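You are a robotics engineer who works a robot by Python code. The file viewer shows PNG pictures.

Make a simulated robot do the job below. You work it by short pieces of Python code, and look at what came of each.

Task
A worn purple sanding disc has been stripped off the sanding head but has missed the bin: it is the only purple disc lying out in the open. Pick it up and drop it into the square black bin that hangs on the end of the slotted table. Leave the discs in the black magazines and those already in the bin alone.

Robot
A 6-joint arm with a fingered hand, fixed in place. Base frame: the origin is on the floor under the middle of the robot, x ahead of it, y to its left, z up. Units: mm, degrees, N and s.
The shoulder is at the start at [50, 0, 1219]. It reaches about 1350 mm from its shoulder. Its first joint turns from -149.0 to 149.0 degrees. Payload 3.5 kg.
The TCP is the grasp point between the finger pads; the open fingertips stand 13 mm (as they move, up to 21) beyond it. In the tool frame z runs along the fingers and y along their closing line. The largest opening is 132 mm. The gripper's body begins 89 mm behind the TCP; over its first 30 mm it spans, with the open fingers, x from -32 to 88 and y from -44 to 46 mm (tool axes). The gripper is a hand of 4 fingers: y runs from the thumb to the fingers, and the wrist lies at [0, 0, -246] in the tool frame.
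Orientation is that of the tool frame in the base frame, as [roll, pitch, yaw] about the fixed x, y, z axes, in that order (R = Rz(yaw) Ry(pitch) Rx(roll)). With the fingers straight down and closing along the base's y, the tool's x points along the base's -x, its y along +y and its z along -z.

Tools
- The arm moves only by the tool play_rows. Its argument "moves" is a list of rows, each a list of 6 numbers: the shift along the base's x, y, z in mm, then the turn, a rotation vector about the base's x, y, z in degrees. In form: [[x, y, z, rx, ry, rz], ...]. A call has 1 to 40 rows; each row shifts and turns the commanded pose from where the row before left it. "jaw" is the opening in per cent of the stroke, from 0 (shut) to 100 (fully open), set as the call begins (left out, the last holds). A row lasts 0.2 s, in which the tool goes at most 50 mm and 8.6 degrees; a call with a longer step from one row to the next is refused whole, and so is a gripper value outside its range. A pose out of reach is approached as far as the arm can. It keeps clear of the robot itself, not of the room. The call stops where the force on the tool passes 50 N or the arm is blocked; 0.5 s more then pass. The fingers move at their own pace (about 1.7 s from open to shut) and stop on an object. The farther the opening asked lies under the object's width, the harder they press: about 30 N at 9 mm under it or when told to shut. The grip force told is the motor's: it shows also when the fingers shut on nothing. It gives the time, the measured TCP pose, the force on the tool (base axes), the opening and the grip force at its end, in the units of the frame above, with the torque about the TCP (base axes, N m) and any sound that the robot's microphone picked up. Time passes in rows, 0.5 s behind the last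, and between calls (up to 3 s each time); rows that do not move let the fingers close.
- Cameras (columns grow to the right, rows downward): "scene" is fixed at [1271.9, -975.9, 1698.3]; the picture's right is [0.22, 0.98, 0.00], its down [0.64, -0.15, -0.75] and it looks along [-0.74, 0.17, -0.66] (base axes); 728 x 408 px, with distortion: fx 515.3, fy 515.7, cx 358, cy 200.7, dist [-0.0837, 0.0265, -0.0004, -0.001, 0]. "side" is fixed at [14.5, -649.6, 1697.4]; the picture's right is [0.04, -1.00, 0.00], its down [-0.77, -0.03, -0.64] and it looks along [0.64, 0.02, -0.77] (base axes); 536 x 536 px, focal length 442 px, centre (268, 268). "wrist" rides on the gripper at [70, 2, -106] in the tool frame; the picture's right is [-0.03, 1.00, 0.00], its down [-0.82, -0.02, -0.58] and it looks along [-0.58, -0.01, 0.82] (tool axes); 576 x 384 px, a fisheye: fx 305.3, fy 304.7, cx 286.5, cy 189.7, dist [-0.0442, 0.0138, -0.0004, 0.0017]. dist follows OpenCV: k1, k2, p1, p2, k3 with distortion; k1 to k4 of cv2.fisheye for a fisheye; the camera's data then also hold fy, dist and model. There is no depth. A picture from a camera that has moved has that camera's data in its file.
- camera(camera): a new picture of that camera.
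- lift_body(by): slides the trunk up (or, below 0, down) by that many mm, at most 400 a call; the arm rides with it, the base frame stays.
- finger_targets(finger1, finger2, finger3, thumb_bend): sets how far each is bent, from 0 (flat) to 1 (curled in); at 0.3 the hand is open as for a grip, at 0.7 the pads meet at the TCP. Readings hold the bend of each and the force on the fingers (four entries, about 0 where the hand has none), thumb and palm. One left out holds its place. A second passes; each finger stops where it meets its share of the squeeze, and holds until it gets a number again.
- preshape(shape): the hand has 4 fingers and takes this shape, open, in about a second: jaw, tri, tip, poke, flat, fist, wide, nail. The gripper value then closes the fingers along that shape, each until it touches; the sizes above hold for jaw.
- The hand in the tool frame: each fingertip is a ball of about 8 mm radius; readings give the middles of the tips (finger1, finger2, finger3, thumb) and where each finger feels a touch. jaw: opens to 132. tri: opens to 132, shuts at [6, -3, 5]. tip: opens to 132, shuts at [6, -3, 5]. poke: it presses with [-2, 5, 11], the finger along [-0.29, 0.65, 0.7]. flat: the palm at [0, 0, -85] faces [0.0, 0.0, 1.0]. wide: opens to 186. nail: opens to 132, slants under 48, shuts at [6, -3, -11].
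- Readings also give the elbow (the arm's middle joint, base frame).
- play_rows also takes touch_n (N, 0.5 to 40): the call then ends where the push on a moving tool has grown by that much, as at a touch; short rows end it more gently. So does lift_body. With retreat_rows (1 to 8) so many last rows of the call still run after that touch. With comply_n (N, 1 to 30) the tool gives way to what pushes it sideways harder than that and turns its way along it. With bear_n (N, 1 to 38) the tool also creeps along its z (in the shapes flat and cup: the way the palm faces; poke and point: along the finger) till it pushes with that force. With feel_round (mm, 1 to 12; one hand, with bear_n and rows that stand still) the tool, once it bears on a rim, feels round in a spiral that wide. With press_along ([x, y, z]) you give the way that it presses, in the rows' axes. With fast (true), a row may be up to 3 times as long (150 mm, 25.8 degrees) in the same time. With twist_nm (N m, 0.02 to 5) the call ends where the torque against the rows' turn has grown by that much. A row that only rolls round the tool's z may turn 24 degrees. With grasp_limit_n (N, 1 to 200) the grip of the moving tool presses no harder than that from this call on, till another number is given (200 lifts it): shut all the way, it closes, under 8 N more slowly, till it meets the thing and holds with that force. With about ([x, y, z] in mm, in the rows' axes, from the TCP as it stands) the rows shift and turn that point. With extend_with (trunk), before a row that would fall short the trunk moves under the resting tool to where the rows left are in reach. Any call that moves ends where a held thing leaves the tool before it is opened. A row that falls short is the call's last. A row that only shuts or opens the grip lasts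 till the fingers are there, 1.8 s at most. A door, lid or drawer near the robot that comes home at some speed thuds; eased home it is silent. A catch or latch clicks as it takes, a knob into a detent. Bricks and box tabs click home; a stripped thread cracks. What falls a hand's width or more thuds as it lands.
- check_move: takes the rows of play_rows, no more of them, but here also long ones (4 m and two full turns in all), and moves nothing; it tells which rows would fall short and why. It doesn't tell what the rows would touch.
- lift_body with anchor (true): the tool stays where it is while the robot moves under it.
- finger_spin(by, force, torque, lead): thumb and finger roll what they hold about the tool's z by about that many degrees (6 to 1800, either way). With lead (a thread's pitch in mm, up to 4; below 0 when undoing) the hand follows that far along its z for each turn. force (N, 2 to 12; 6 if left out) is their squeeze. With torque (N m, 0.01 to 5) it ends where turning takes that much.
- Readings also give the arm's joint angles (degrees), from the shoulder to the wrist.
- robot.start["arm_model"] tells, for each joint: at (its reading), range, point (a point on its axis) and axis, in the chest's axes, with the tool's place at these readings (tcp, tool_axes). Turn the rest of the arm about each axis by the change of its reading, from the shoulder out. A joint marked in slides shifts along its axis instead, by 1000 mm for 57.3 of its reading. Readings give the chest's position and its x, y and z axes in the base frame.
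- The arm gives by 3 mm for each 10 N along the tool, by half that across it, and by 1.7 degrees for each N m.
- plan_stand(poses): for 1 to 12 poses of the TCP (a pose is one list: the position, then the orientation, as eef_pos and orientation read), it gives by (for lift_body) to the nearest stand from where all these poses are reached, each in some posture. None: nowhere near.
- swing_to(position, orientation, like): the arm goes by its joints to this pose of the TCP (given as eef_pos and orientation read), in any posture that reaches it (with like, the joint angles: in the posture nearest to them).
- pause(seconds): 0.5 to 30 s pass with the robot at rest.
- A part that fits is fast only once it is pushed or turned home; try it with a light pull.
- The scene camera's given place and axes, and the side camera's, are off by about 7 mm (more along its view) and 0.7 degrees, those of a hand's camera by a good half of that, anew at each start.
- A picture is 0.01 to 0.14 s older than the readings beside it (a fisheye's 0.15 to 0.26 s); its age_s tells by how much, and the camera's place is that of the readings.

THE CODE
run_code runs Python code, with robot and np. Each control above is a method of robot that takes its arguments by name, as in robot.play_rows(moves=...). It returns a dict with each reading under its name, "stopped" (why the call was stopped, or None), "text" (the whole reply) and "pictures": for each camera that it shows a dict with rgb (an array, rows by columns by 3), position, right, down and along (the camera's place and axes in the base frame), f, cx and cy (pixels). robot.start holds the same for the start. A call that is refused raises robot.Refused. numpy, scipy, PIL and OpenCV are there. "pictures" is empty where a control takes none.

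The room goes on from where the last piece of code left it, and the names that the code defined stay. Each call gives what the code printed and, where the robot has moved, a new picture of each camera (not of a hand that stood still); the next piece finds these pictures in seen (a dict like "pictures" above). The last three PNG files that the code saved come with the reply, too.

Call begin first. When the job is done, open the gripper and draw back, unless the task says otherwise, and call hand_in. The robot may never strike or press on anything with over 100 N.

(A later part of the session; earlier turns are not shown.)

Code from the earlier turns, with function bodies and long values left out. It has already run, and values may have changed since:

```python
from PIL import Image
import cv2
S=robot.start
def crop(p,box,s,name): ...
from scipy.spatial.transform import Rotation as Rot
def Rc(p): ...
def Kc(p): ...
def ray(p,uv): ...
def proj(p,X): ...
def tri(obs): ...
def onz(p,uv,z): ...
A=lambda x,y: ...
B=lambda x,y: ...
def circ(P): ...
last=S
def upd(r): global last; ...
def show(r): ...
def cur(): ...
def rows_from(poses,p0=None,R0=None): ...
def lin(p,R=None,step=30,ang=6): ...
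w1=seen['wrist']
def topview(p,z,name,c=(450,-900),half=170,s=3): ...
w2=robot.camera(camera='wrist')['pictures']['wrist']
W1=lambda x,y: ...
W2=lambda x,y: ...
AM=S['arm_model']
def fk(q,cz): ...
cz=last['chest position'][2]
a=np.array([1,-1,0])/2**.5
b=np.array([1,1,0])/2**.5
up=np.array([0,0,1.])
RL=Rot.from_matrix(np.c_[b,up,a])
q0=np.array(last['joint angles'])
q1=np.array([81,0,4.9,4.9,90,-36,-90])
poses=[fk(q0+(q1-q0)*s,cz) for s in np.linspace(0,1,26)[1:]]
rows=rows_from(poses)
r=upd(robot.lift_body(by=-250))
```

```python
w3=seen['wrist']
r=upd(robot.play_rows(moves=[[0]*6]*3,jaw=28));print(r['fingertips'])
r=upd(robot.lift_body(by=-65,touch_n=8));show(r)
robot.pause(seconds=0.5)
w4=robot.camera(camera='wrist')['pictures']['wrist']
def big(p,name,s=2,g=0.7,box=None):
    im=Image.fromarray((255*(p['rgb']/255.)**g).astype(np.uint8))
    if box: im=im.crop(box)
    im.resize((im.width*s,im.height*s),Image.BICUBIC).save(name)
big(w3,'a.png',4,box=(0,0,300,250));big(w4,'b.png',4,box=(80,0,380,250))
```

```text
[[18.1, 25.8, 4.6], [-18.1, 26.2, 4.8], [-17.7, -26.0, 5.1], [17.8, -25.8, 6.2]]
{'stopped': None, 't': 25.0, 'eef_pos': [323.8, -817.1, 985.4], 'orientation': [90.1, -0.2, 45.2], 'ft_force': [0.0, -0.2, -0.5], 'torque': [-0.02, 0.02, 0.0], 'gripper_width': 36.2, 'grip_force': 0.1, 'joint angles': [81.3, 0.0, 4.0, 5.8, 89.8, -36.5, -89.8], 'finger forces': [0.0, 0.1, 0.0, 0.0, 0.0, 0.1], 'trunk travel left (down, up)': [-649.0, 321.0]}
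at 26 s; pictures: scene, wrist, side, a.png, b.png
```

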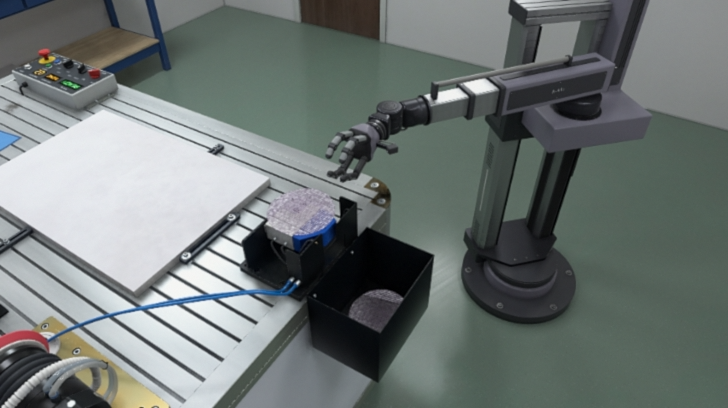

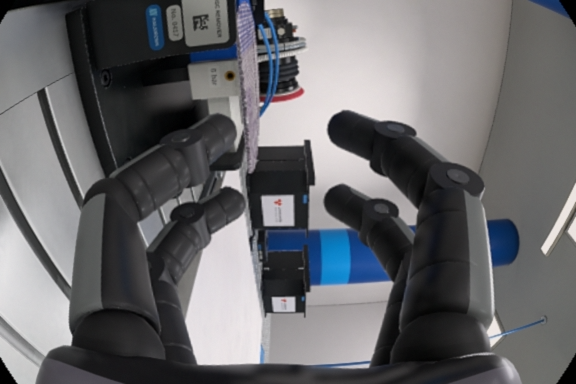

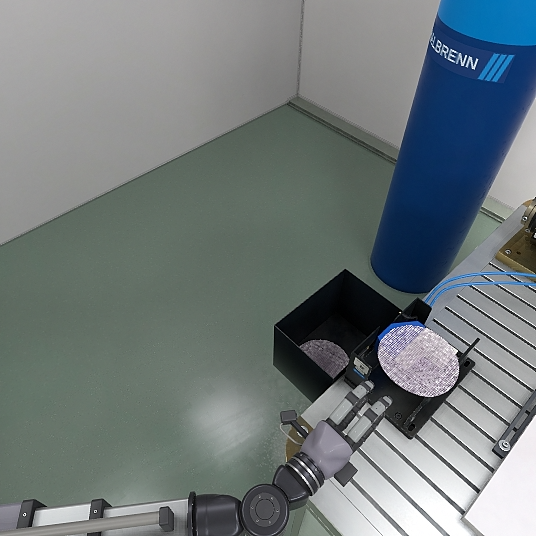

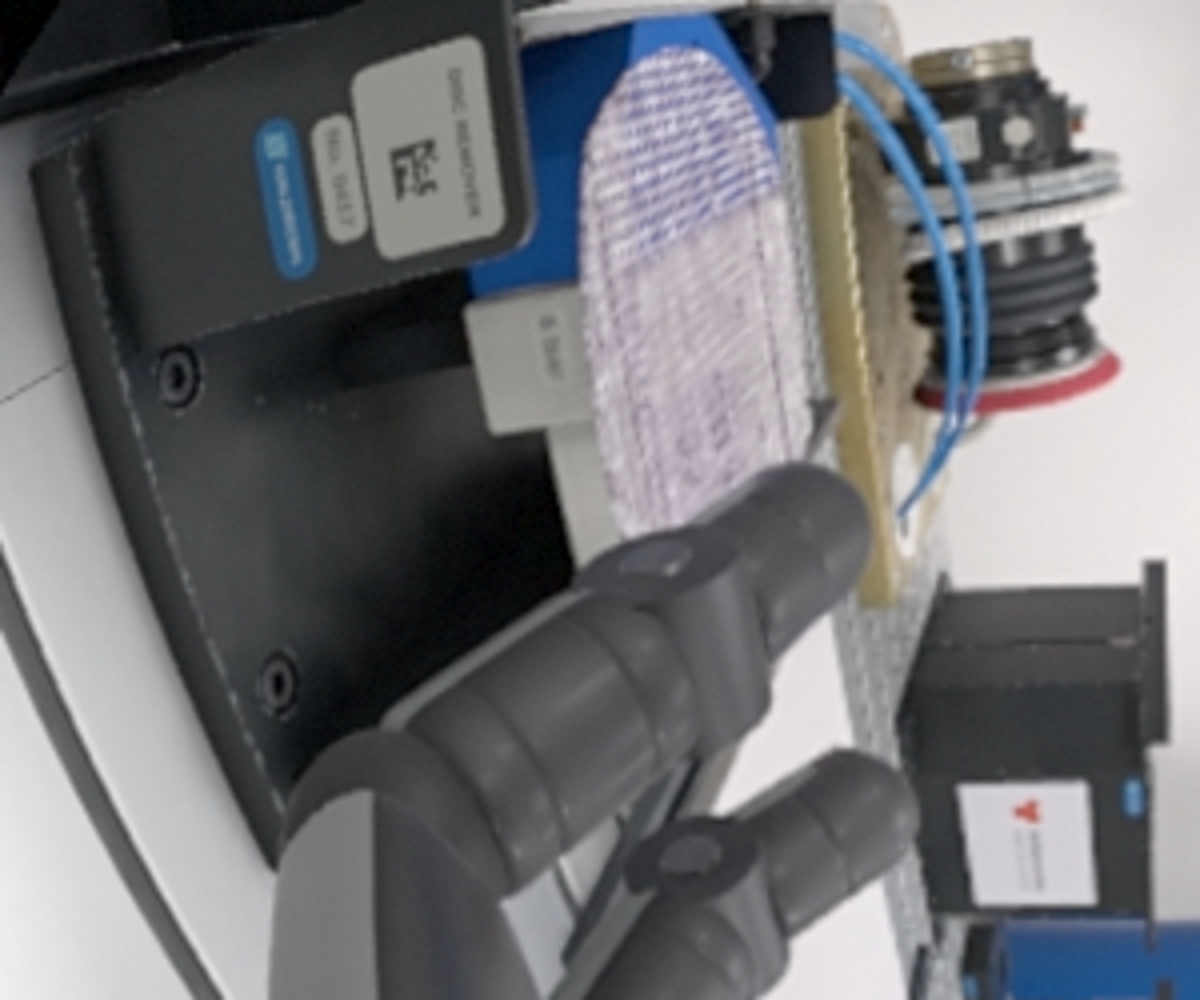

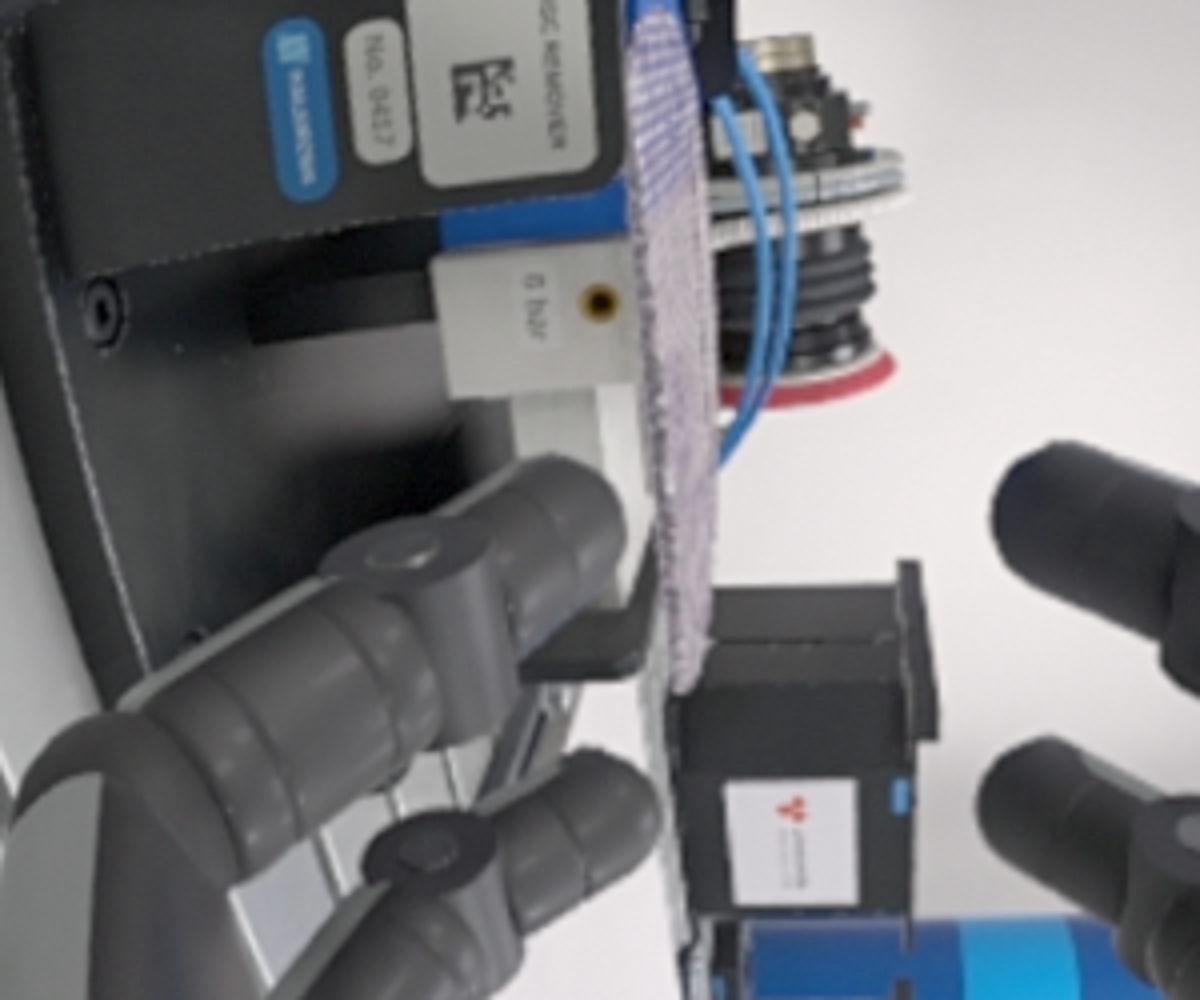

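```python
from scipy.optimize import least_squares
W3=lambda x,y:((x+.5)/4-.5,(y+.5)/4-.5)
W4=lambda x,y:(80+(x+.5)/4-.5,(y+.5)/4-.5)
E=[(w1,[W1(*p) for p in [(97,700),(115,600),(170,515),(280,445),(440,414),(600,440),(700,490),(770,580),(800,700),(780,810),(720,890),(125,810),(200,910),(300,972)]]),
(w3,[W3(*p) for p in [(680,45),(620,75),(590,130),(579,230),(585,350),(600,460),(622,530),(730,70),(770,140),(808,380)]]),
(w4,[W4(*p) for p in [(650,8),(627,60),(627,170),(638,320),(650,480),(663,620),(680,692),(712,600),(719,420),(700,110)]])]
th=np.linspace(0,2*np.pi,1440)
def res(x):
    C=np.c_[x[0]+x[3]*np.cos(th),x[1]+x[3]*np.sin(th),np.full(len(th),x[2])];o=[]
    for p,e in E:
        u=proj(p,C)
        for q in e: o.append(np.linalg.norm(u-q,axis=1).min())
    return np.array(o)
f=least_squares(res,[426,-923,950,75],diff_step=1e-3,x_scale=1);print(f.x,f.fun)
D=f.x[:3]
print('disc a,b',D@a,D@b)
for nm,o in {'blk bottom +b':[(w3,W3(466,303)),(w4,W4(432,257))],'blk bottom -b':[(w3,W3(492,434)),(w4,W4(451,398))],'screw':[(w3,W3(180,378)),(w4,W4(103,313))],'lbl':[(w3,W3(378,255)),(w4,W4(428,182))]}.items():
    X,e=tri(o);print(nm,X@a,X@b,X[2],e)
p,R=cur();print('tcp',p@a,p@b)
tips=p+R.apply(np.array(last['fingertips']));print(tips)
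u=proj(w4,tips);print((u-[80,0]+.5)*4)
im=(255*(w4['rgb']/255.)**.7).astype(np.uint8);im=cv2.resize(im,None,fx=3,fy=3,interpolation=cv2.INTER_CUBIC)
for t,q in zip(tips,u):
    cv2.circle(im,tuple(int(v) for v in (q+.5)*3),int(3*305*8/np.linalg.norm(t-w4['position'])),(255,0,0),1)
Image.fromarray(im[200:800,500:1300]).save('a.png')
```

```text
[ 424.1 -920.1  955.8   74.3] [1.4 1.6 1.5 0.2 0.8 0.4 2.2 0.2 2.4 2.9 4.1 1.1 1.4 1.2 2.1 3.2 2.7 1.6
 5.4 6.8 8.5 1.5 1.  0.2 4.  5.5 2.5 0.8 1.3 0.5 1.8 2.6 2.  1.6]
disc a,b 950.4657259986459 -350.7511470653523
blk bottom +b 928.9479041120894 -320.50563225229524 908.220011728741 [0.5, 0.5]
blk bottom -b 927.7041594212741 -350.4969247215349 908.5938202500765 [0.2, 0.2]
screw 888.2963581024035 -313.5888424796253 856.7865932646635 [0.0, 0.0]
lbl 872.3686494578212 -299.22224870755775 928.2694733685756 [0.3, 0.3]
tcp 806.738126655732 -348.81577515932383
[[ 339.8 -807.6 1011.3]
 [ 314.4 -833.4 1011.5]
 [ 315.  -833.2  959.3]
 [ 339.8 -808.6  959. ]]
[[1087.1  521.3]
 [1062.8  804.4]
 [ 617.2  808.3]
 [ 574.2  536.6]]
at 26 s; pictures: a.png
```

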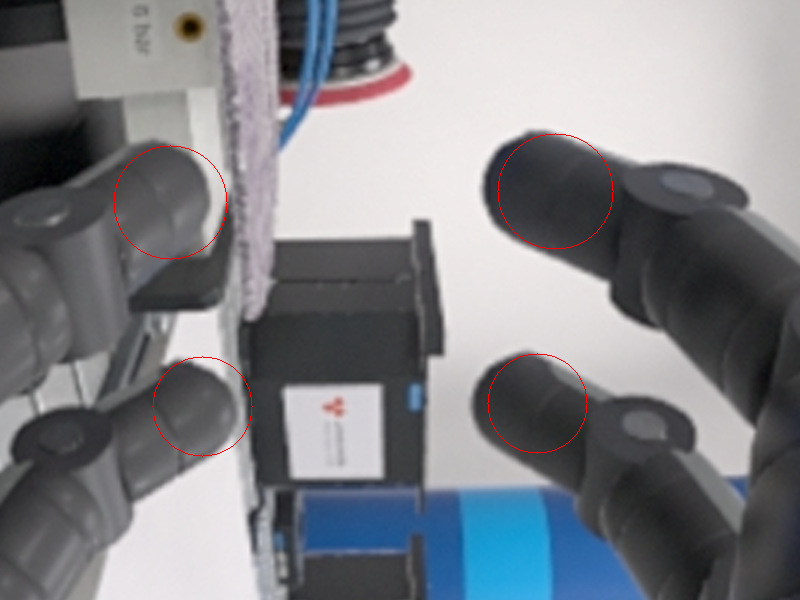

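```python
r=upd(robot.lift_body(by=-30,touch_n=8));show(r)
robot.pause(seconds=0.5)
w5=robot.camera(camera='wrist')['pictures']['wrist']
big(w5,'a.png',4,box=(130,0,430,250))
def res2(x,E):
    n=np.array([-x[4],-x[5],1]);o=[]
    for p,e in E:
        d=np.atleast_2d(ray(p,e));t=((x[:3]-p['position'])@n)/(d@n);P=p['position']+d*t[:,None]
        C=np.c_[x[3]*np.cos(th),x[3]*np.sin(th)];C=np.c_[C,C@x[4:6]]+x[:3]
        u=proj(p,C)
        for q in e:
            k=np.linalg.norm(u-q,axis=1).argmin();tg=u[(k+1)%(len(u)-1)]-u[(k-1)%(len(u)-1)];tg/=np.linalg.norm(tg)
            o.append(tg[0]*(q[1]-u[k,1])-tg[1]*(q[0]-u[k,0]))
    return np.array(o)
f=least_squares(lambda y:res2(np.r_[y,0,0],E),[426,-923,950,75]);print(f.x,f.fun)
f=least_squares(lambda y:res2(y,E),[426,-923,950,75,0,0]);print(f.x[:4],f.x[4:]*57.3,f.fun)
```

```text
{'stopped': None, 't': 27.9, 'eef_pos': [324.1, -817.2, 954.8], 'orientation': [90.1, -0.2, 45.2], 'ft_force': [0.8, 0.3, -0.7], 'torque': [0.0, 0.02, 0.01], 'gripper_width': 36.2, 'grip_force': 0.2, 'joint angles': [81.3, 0.0, 4.0, 5.8, 89.7, -36.5, -89.7], 'finger forces': [0.0, 0.0, 0.0, 0.1, 0.1, 0.0], 'trunk travel left (down, up)': [-619.0, 351.0]}
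[ 424.1 -920.3  955.8   74.4] [ 1.3  1.5  1.5 -0.  -0.7  0.5  2.2  0.2 -2.4 -3.1 -4.3  0.9  1.2  1.
  2.1  3.3  2.7 -1.5 -5.4 -6.8 -8.4  1.4  1.  -0.3  4.1  5.5  2.6 -0.7
 -1.2  0.6  1.8 -2.6 -2.1 -1.6]
[ 424.6 -921.2  954.8   75.4] [-2.   0.5] [ 0.1  0.9  1.6  0.5 -0.2  0.4  1.7 -0.6 -2.9 -2.8 -3.4 -0.5  0.3  0.7
  2.   1.9  1.9 -1.5 -4.4 -5.2 -6.7  3.4  3.7  1.6  1.8  4.2  2.5  0.6
  0.9  2.9  3.5 -2.5 -0.1  1.8]
at 28 s; pictures: scene, wrist, side, a.png
```

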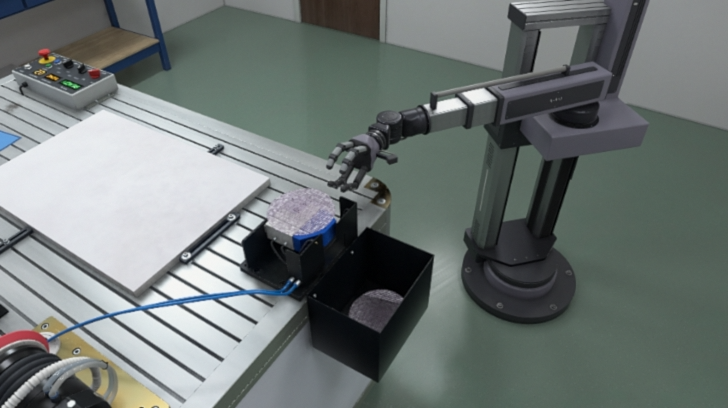

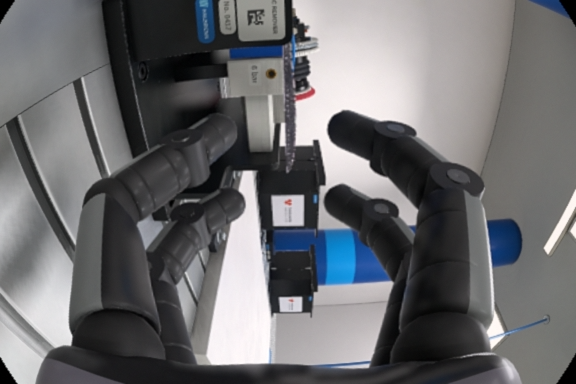

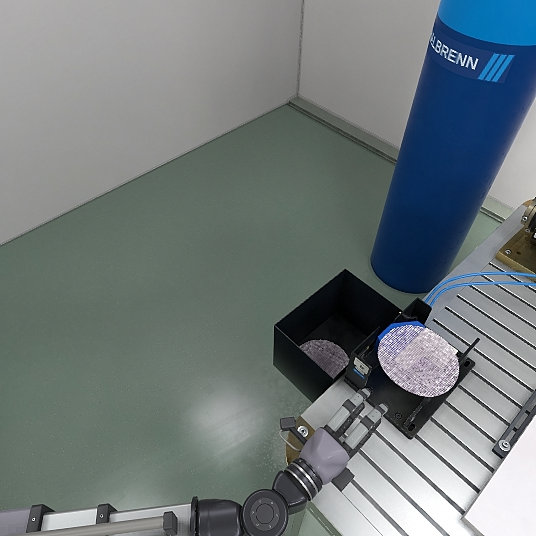

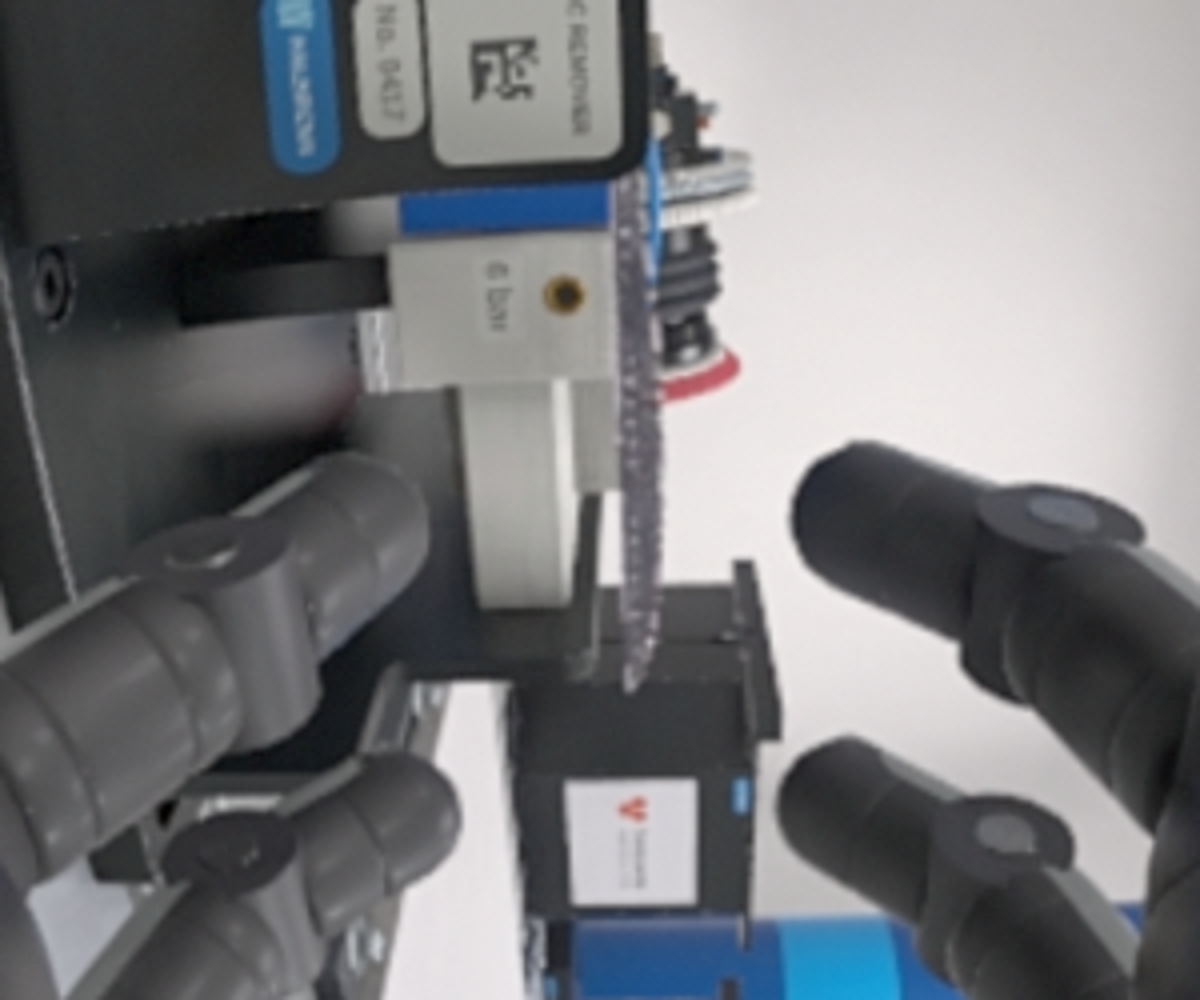

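```python
P=lambda A_,B_,z:A_*a+B_*b+z*up
r=upd(robot.play_rows(moves=lin(P(860,-352,961),RL,step=10),touch_n=4));show(r)
robot.pause(seconds=0.5)
w6=robot.camera(camera='wrist')['pictures']['wrist']
big(w6,'a.png',4,box=(130,0,430,280))
p,R=cur();print(p@a,p@b,p[2])
```

```text
{'stopped': None, 't': 30.3, 'eef_pos': [346.6, -843.0, 955.0], 'orientation': [89.9, 0.4, 45.2], 'ft_force': [-0.9, 0.2, 0.1], 'torque': [-0.01, 0.02, 0.04], 'gripper_width': 36.2, 'grip_force': 0.1, 'joint angles': [79.7, 0.0, 4.9, 6.6, 90.2, -34.9, -90.5], 'finger forces': [0.1, 0.0, 0.0, 0.0, 0.0, 0.1], 'trunk travel left (down, up)': [-619.0, 351.0]}
841.1742268995168 -351.00780618100214 955.0
at 31 s; pictures: scene, wrist, side, a.png
```

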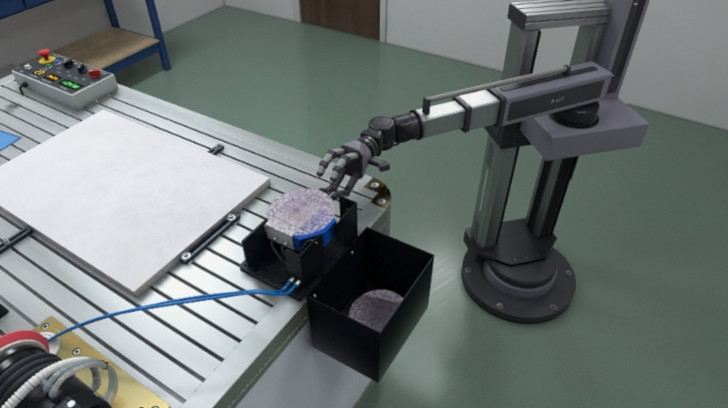

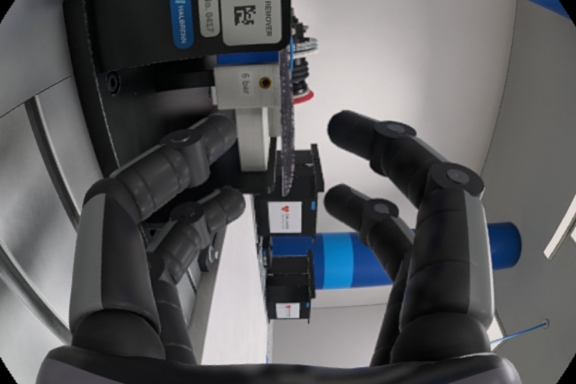

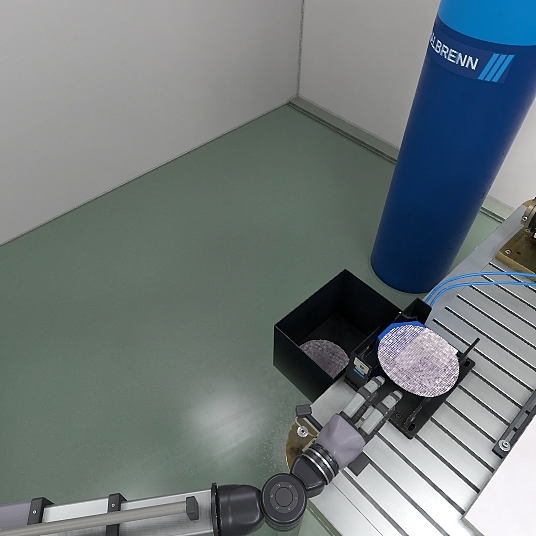

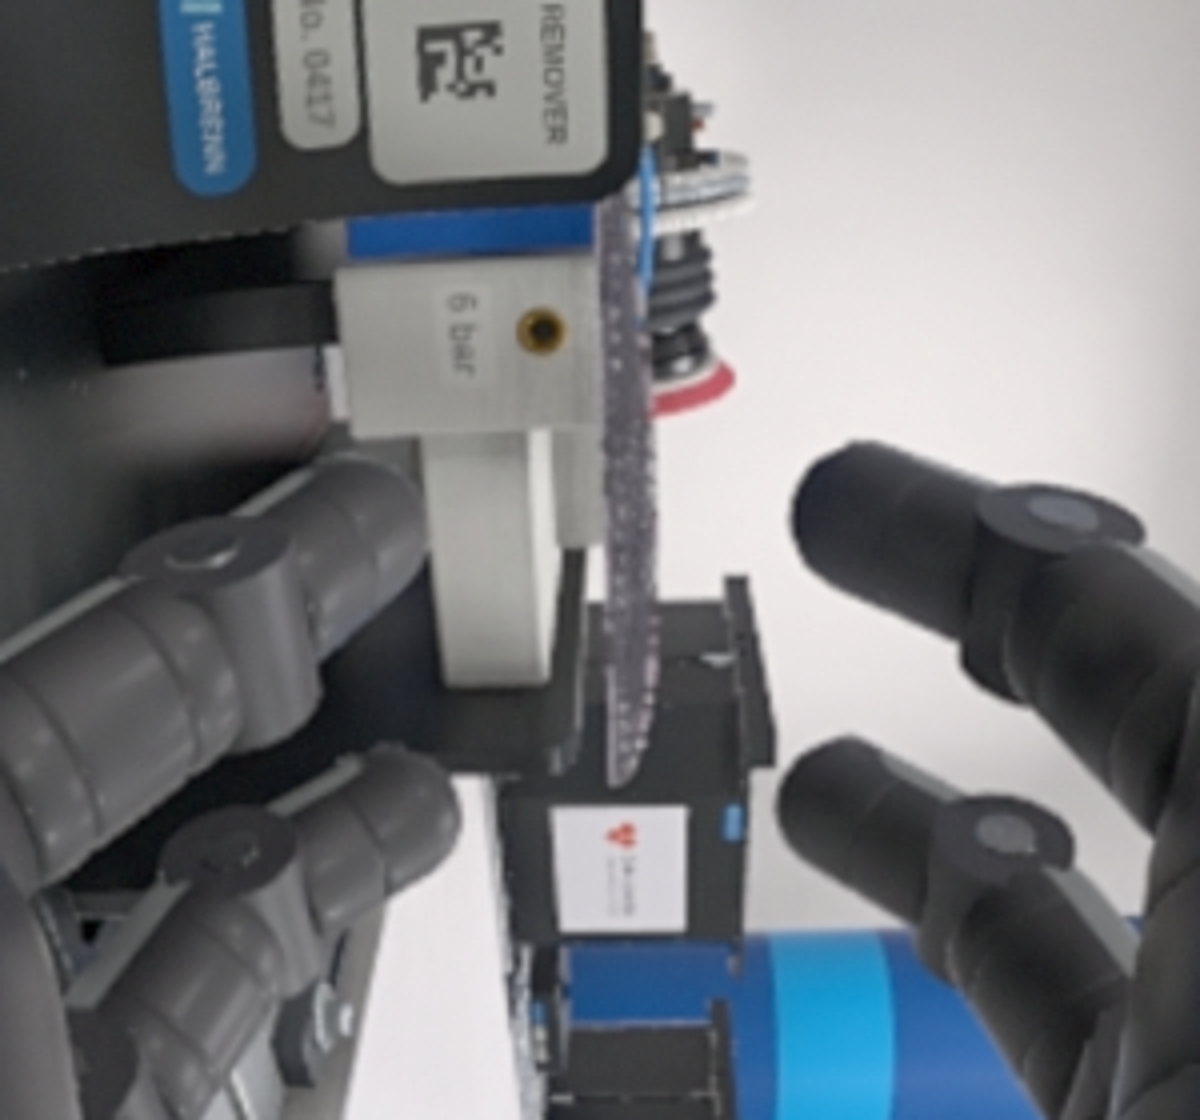

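```python
print(r['text'])
r=upd(robot.lift_body(by=5));show(r)
p,R=cur()
rows=lin(P(865,-352,p[2]),RL,step=8)
print(robot.check_move(moves=rows)['text'])
r=upd(robot.play_rows(moves=rows,touch_n=4));print(r['text'])
robot.pause(seconds=0.5)
w7=robot.camera(camera='wrist')['pictures']['wrist']
big(w7,'a.png',4,box=(130,0,430,280))
p,R=cur();print(p@a,p@b,p[2])
```

```text
t: 30.3
eef_pos: [346.6, -843.0, 955.0]
orientation: [89.9, 0.4, 45.2]
ft_force: [-0.9, 0.2, 0.1]
torque: [-0.01, 0.02, 0.04]
gripper_width: 36.2
grip_force: 0.1
shape: jaw
bend: [0.59, 0.59, 0.59, 0.59]
finger forces: [0.1, 0.0, 0.0, 0.0, 0.0, 0.1]
fingertips: [[18.1, 25.8, 4.6], [-18.1, 26.2, 4.8], [-17.7, -26.0, 5.1], [17.2, -26.5, 5.4]]
joint angles: [79.7, 0.0, 4.9, 6.6, 90.2, -34.9, -90.5]
elbow: [152.5, -572.4, 953.4]
out of reach, approached as far as the arm can: row 5 (row 5: the arm can't take that pose from this posture; short by 10.0 mm and 0.0 degrees)
joints allow a turn about the tool's z of: [260.0, -80.0]
trunk travel left (down, up): [-619.0, 351.0]
chest position: [0.7, -0.2, 954.9]
chest axes: [[1.0, 0.0, 0.0], [0.0, 1.0, 0.0], [0.0, 0.0, 1.0]]
{'stopped': None, 't': 31.4, 'eef_pos': [346.3, -843.1, 959.9], 'orientation': [89.7, 0.3, 45.2], 'ft_force': [-0.7, 0.1, -0.7], 'torque': [0.02, 0.0, -0.02], 'gripper_width': 36.2, 'grip_force': 0.0, 'joint angles': [79.7, 0.0, 4.9, 6.6, 90.6, -34.9, -90.8], 'finger forces': [0.0, 0.0, 0.0, 0.0, 0.0, 0.1], 'trunk travel left (down, up)': [-624.0, 346.0]}
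every row is in reach
fingertips at the last pose, as now bent (base frame): [[379.0, -852.0, 987.0], [353.0, -877.0, 987.0], [353.0, -877.0, 935.0], [379.0, -852.0, 935.0]]
t: 32.9
eef_pos: [362.5, -860.8, 960.1]
orientation: [89.7, -0.1, 44.6]
ft_force: [-0.1, 0.4, 0.6]
torque: [0.03, -0.01, 0.01]
gripper_width: 36.2
grip_force: 0.1
shape: jaw
bend: [0.59, 0.59, 0.59, 0.59]
finger forces: [0.0, 0.1, 0.1, 0.1, 0.0, 0.1]
fingertips: [[18.1, 25.8, 4.6], [-18.1, 26.2, 4.8], [-17.7, -26.0, 5.1], [17.2, -26.5, 5.4]]
joint angles: [78.6, 0.0, 5.4, 7.1, 90.6, -33.3, -90.4]
elbow: [170.1, -586.8, 957.6]
joints allow a turn about the tool's z of: [260.0, -80.0]
trunk travel left (down, up): [-624.0, 346.0]
chest position: [-1.1, 0.5, 957.8]
chest axes: [[1.0, 0.0, 0.0], [0.0, 1.0, 0.0], [0.0, 0.0, 1.0]]
865.0037254255035 -352.3513090652566 960.1
at 33 s; pictures: scene, wrist, side, a.png
```

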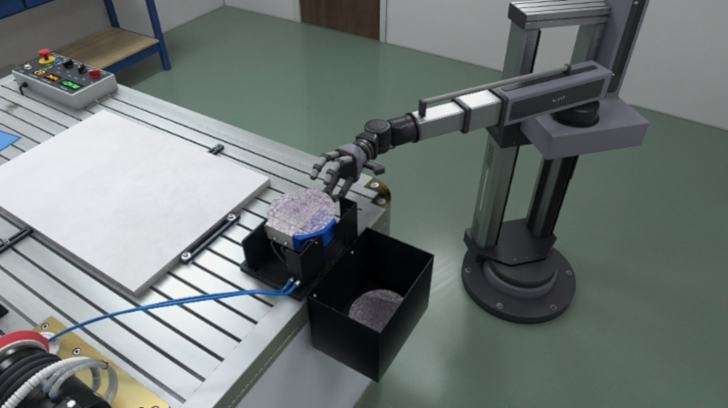

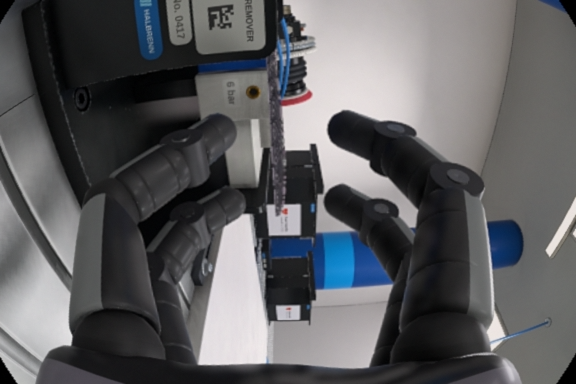

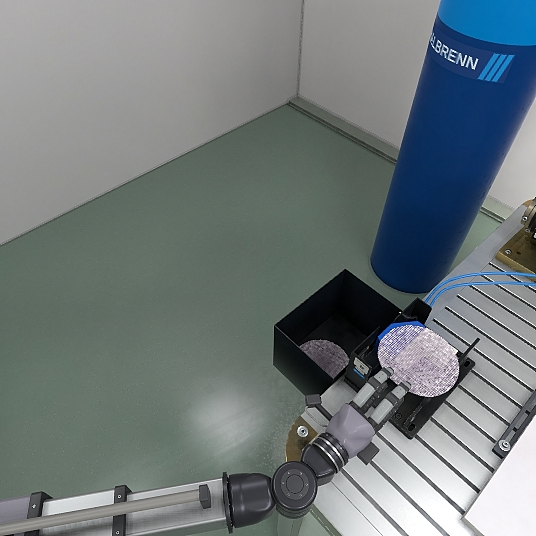

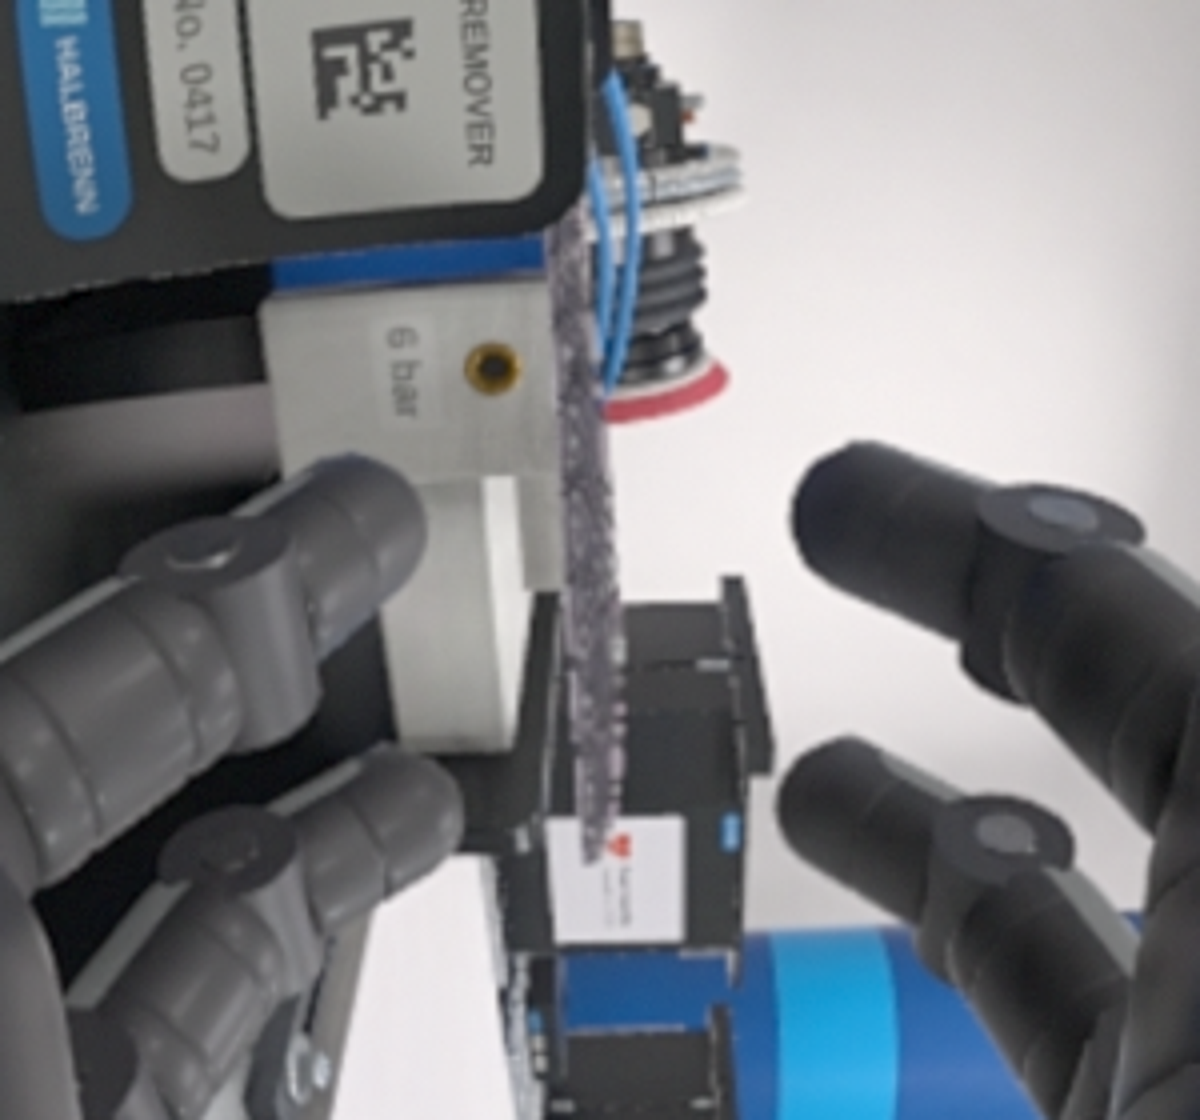

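```python
r=upd(robot.lift_body(by=-2))
r=upd(robot.play_rows(moves=[list(8*a)+[0,0,0]]*4,touch_n=3));print(r['text'])
robot.pause(seconds=0.5)
w8=robot.camera(camera='wrist')['pictures']['wrist']
big(w8,'a.png',4,box=(130,0,430,300))
big(robot.camera(camera='side')['pictures']['side'],'b.png',5,box=(300,290,490,470))
big(robot.camera(camera='scene')['pictures']['scene'],'c.png',5,box=(230,130,420,300))
p,R=cur();print(p@a,p@b,p[2])
```

```text
t: 35.8
eef_pos: [386.2, -885.3, 959.0]
orientation: [90.1, -0.1, 44.7]
ft_force: [0.1, 0.2, -0.1]
torque: [0.0, 0.01, 0.01]
gripper_width: 36.2
grip_force: 0.0
shape: jaw
bend: [0.59, 0.59, 0.59, 0.59]
finger forces: [0.1, 0.0, 0.0, 0.0, 0.0, 0.1]
fingertips: [[18.1, 25.8, 4.6], [-18.1, 26.2, 4.8], [-17.7, -26.0, 5.1], [17.2, -26.5, 5.4]]
joint angles: [77.1, 0.0, 6.3, 7.9, 89.9, -31.7, -89.8]
elbow: [192.7, -611.0, 959.8]
joints allow a turn about the tool's z of: [260.0, -80.0]
trunk travel left (down, up): [-622.0, 348.0]
chest position: [-1.1, 0.5, 957.8]
chest axes: [[1.0, 0.0, 0.0], [0.0, 1.0, 0.0], [0.0, 0.0, 1.0]]
899.0862722786951 -352.9169944902058 959.0
at 36 s; pictures: scene, wrist, side, a.png, b.png, c.png
```

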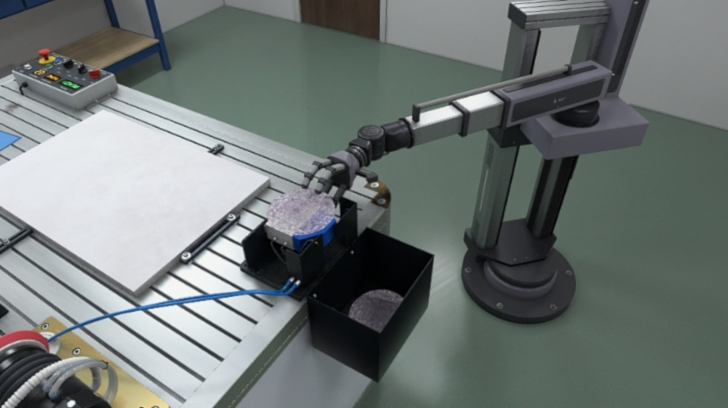

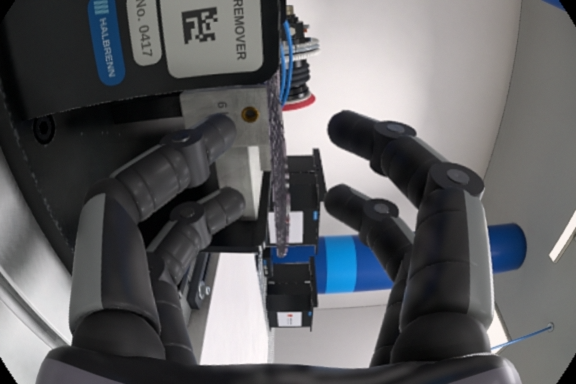

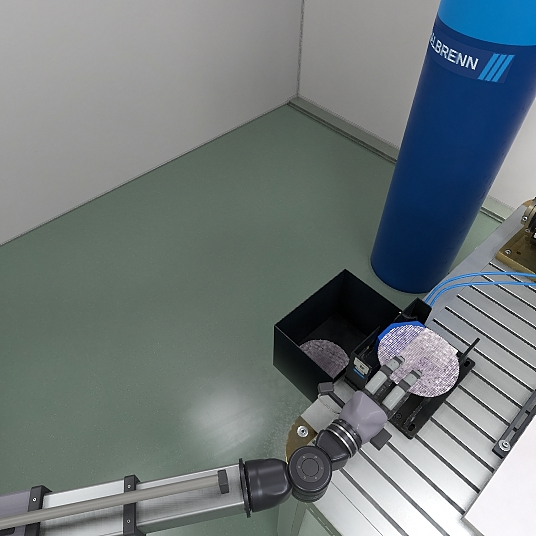

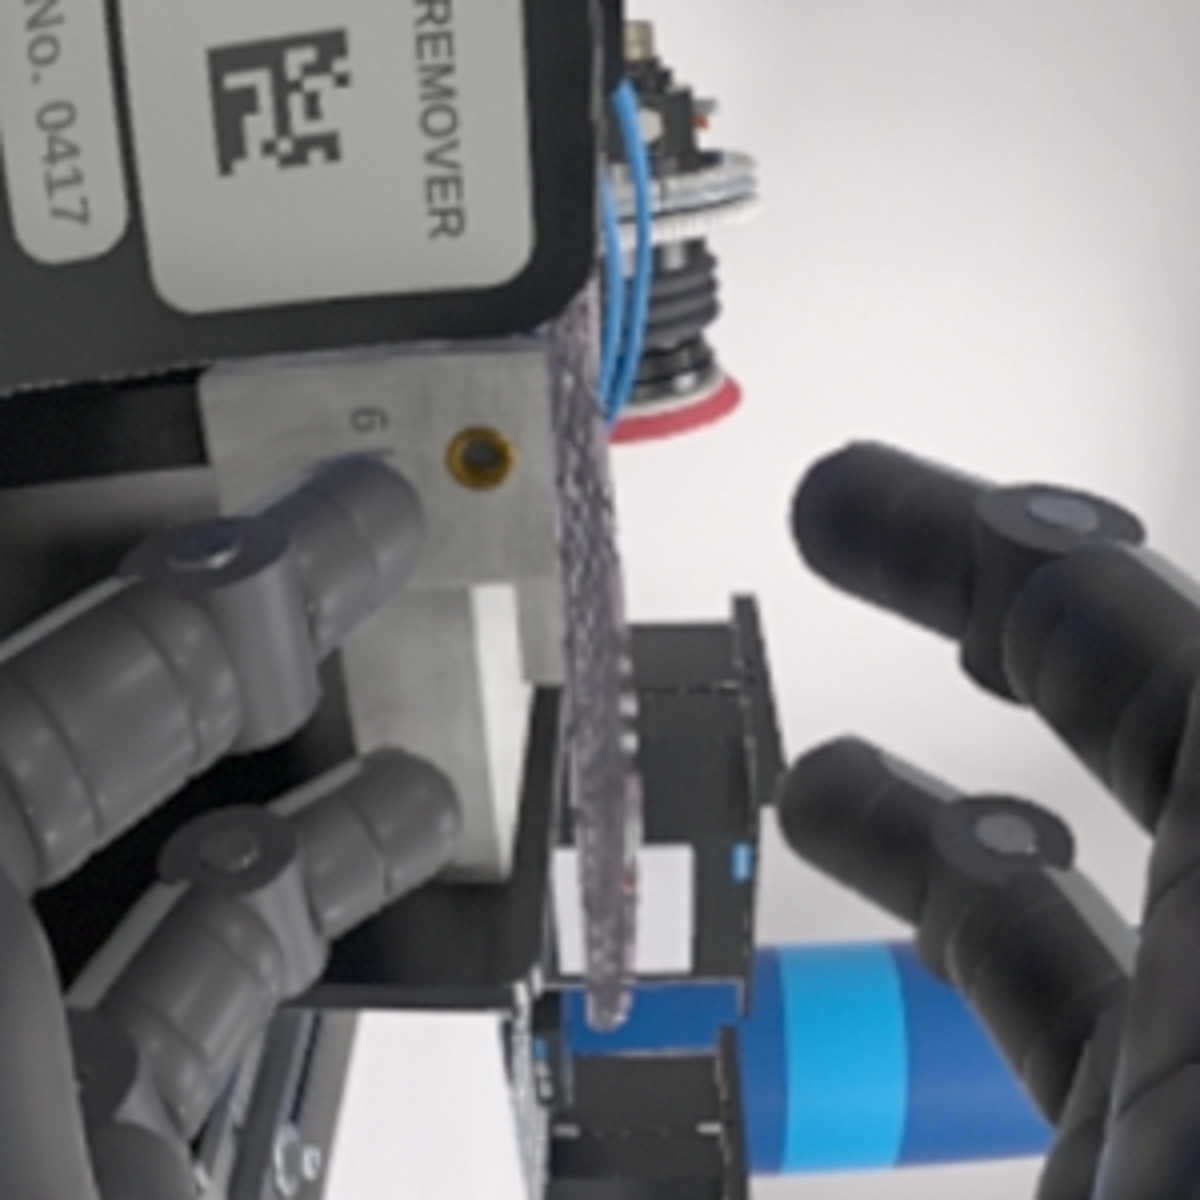

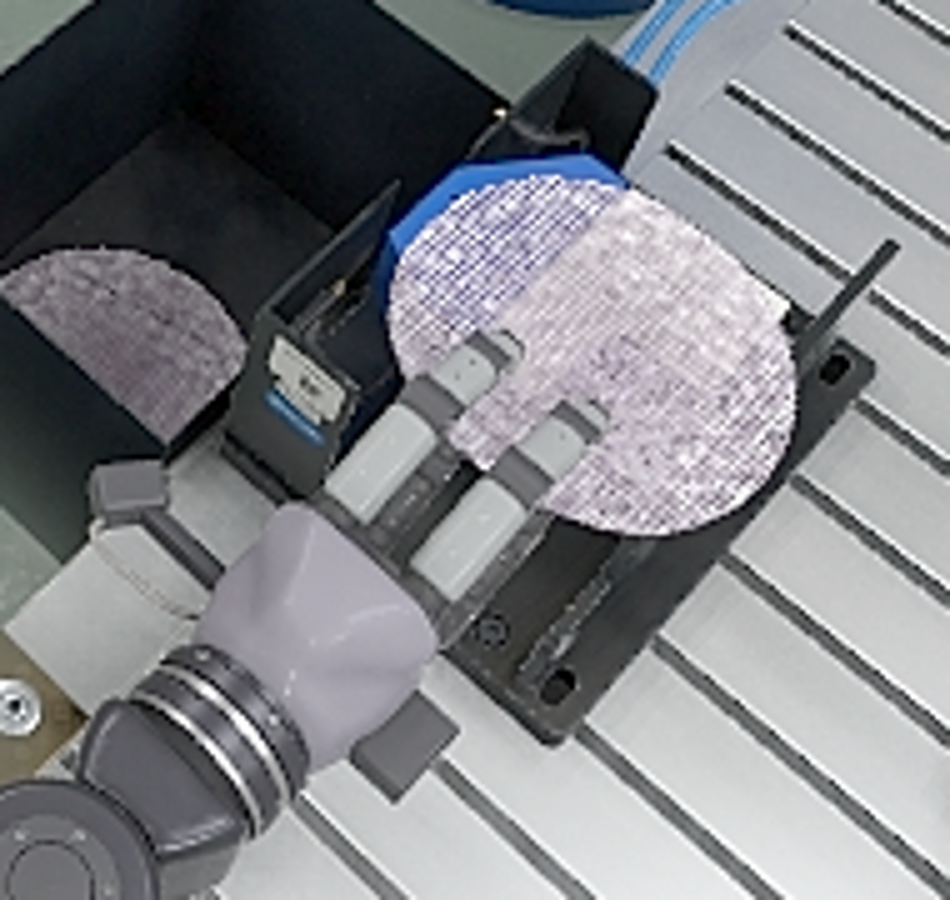

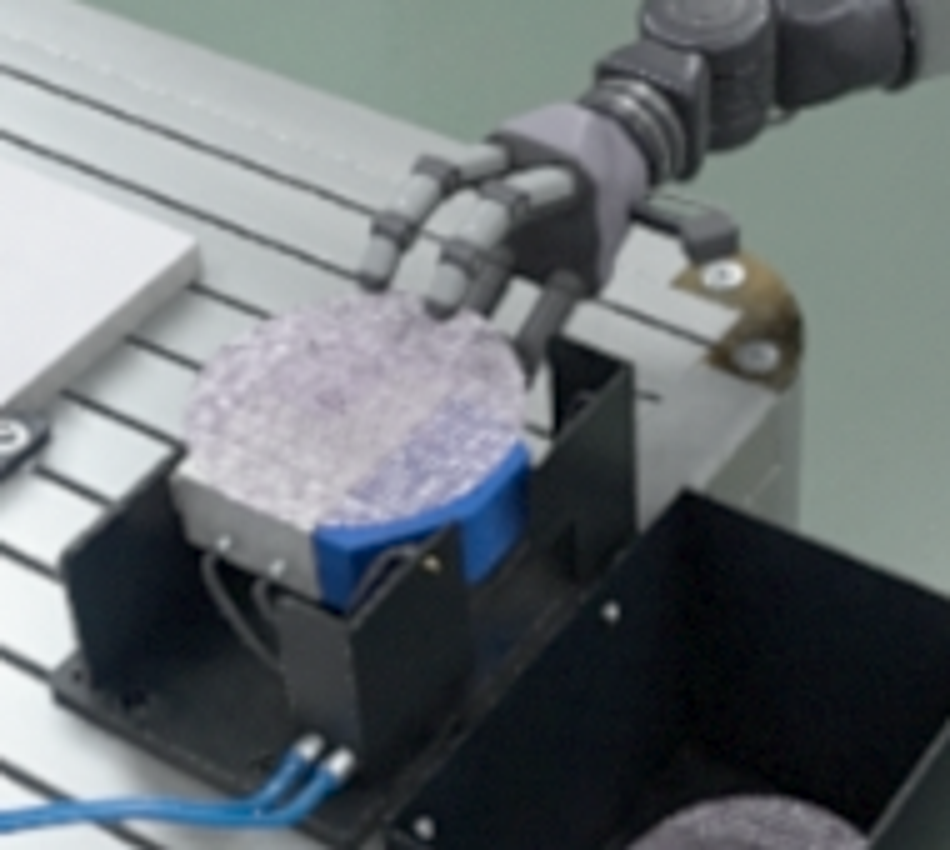

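```python
r=upd(robot.play_rows(moves=[[0]*6]*3,jaw=12,grasp_limit_n=15));show(r)
r=upd(robot.play_rows(moves=[[0]*6]*6,jaw=0));print(r['text'])
w9=robot.camera(camera='wrist')['pictures']['wrist']
big(w9,'a.png',4,box=(130,0,430,300))
big(robot.camera(camera='side')['pictures']['side'],'b.png',5,box=(300,290,490,470))
```

```text
{'stopped': None, 't': 37.7, 'eef_pos': [385.9, -885.1, 959.0], 'orientation': [90.1, -0.1, 44.7], 'ft_force': [0.4, -0.4, -0.1], 'torque': [0.0, -0.01, 0.04], 'gripper_width': 16.1, 'grip_force': 0.0, 'joint angles': [77.1, 0.0, 6.2, 7.9, 90.0, -31.8, -89.9], 'finger forces': [0.1, 0.1, 0.1, 0.1, 0.1, 0.1], 'trunk travel left (down, up)': [-622.0, 348.0]}
t: 39.8
eef_pos: [385.9, -885.2, 959.0]
orientation: [90.1, -0.1, 44.7]
ft_force: [0.3, 0.3, -0.4]
mean force: [-0.1, 0.0, -0.07]
torque: [0.0, 0.0, -0.01]
gripper_width: 0.2
grip_force: 15.0
shape: jaw
bend: [0.71, 0.71, 0.71, 0.71]
finger forces: [12.6, 12.3, 12.3, 0.1, 12.7, 0.0]
fingertips: [[17.9, 5.0, 3.8], [-17.5, 5.1, 3.6], [-17.5, -5.9, 4.4], [17.7, -6.6, 4.0]]
touch: [[17.8, 0.1, 4.1], [-18.0, 0.9, 5.2], [-18.0, -1.4, 5.4], [17.9, -1.4, 5.3]]
joint angles: [77.1, 0.0, 6.2, 7.9, 90.0, -31.8, -89.9]
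elbow: [188.6, -612.5, 956.5]
joints allow a turn about the tool's z of: [260.0, -80.0]
trunk travel left (down, up): [-622.0, 348.0]
chest position: [-1.1, 0.5, 957.8]
chest axes: [[1.0, 0.0, 0.0], [0.0, 1.0, 0.0], [0.0, 0.0, 1.0]]
at 40 s; pictures: scene, wrist, side, a.png, b.png
```

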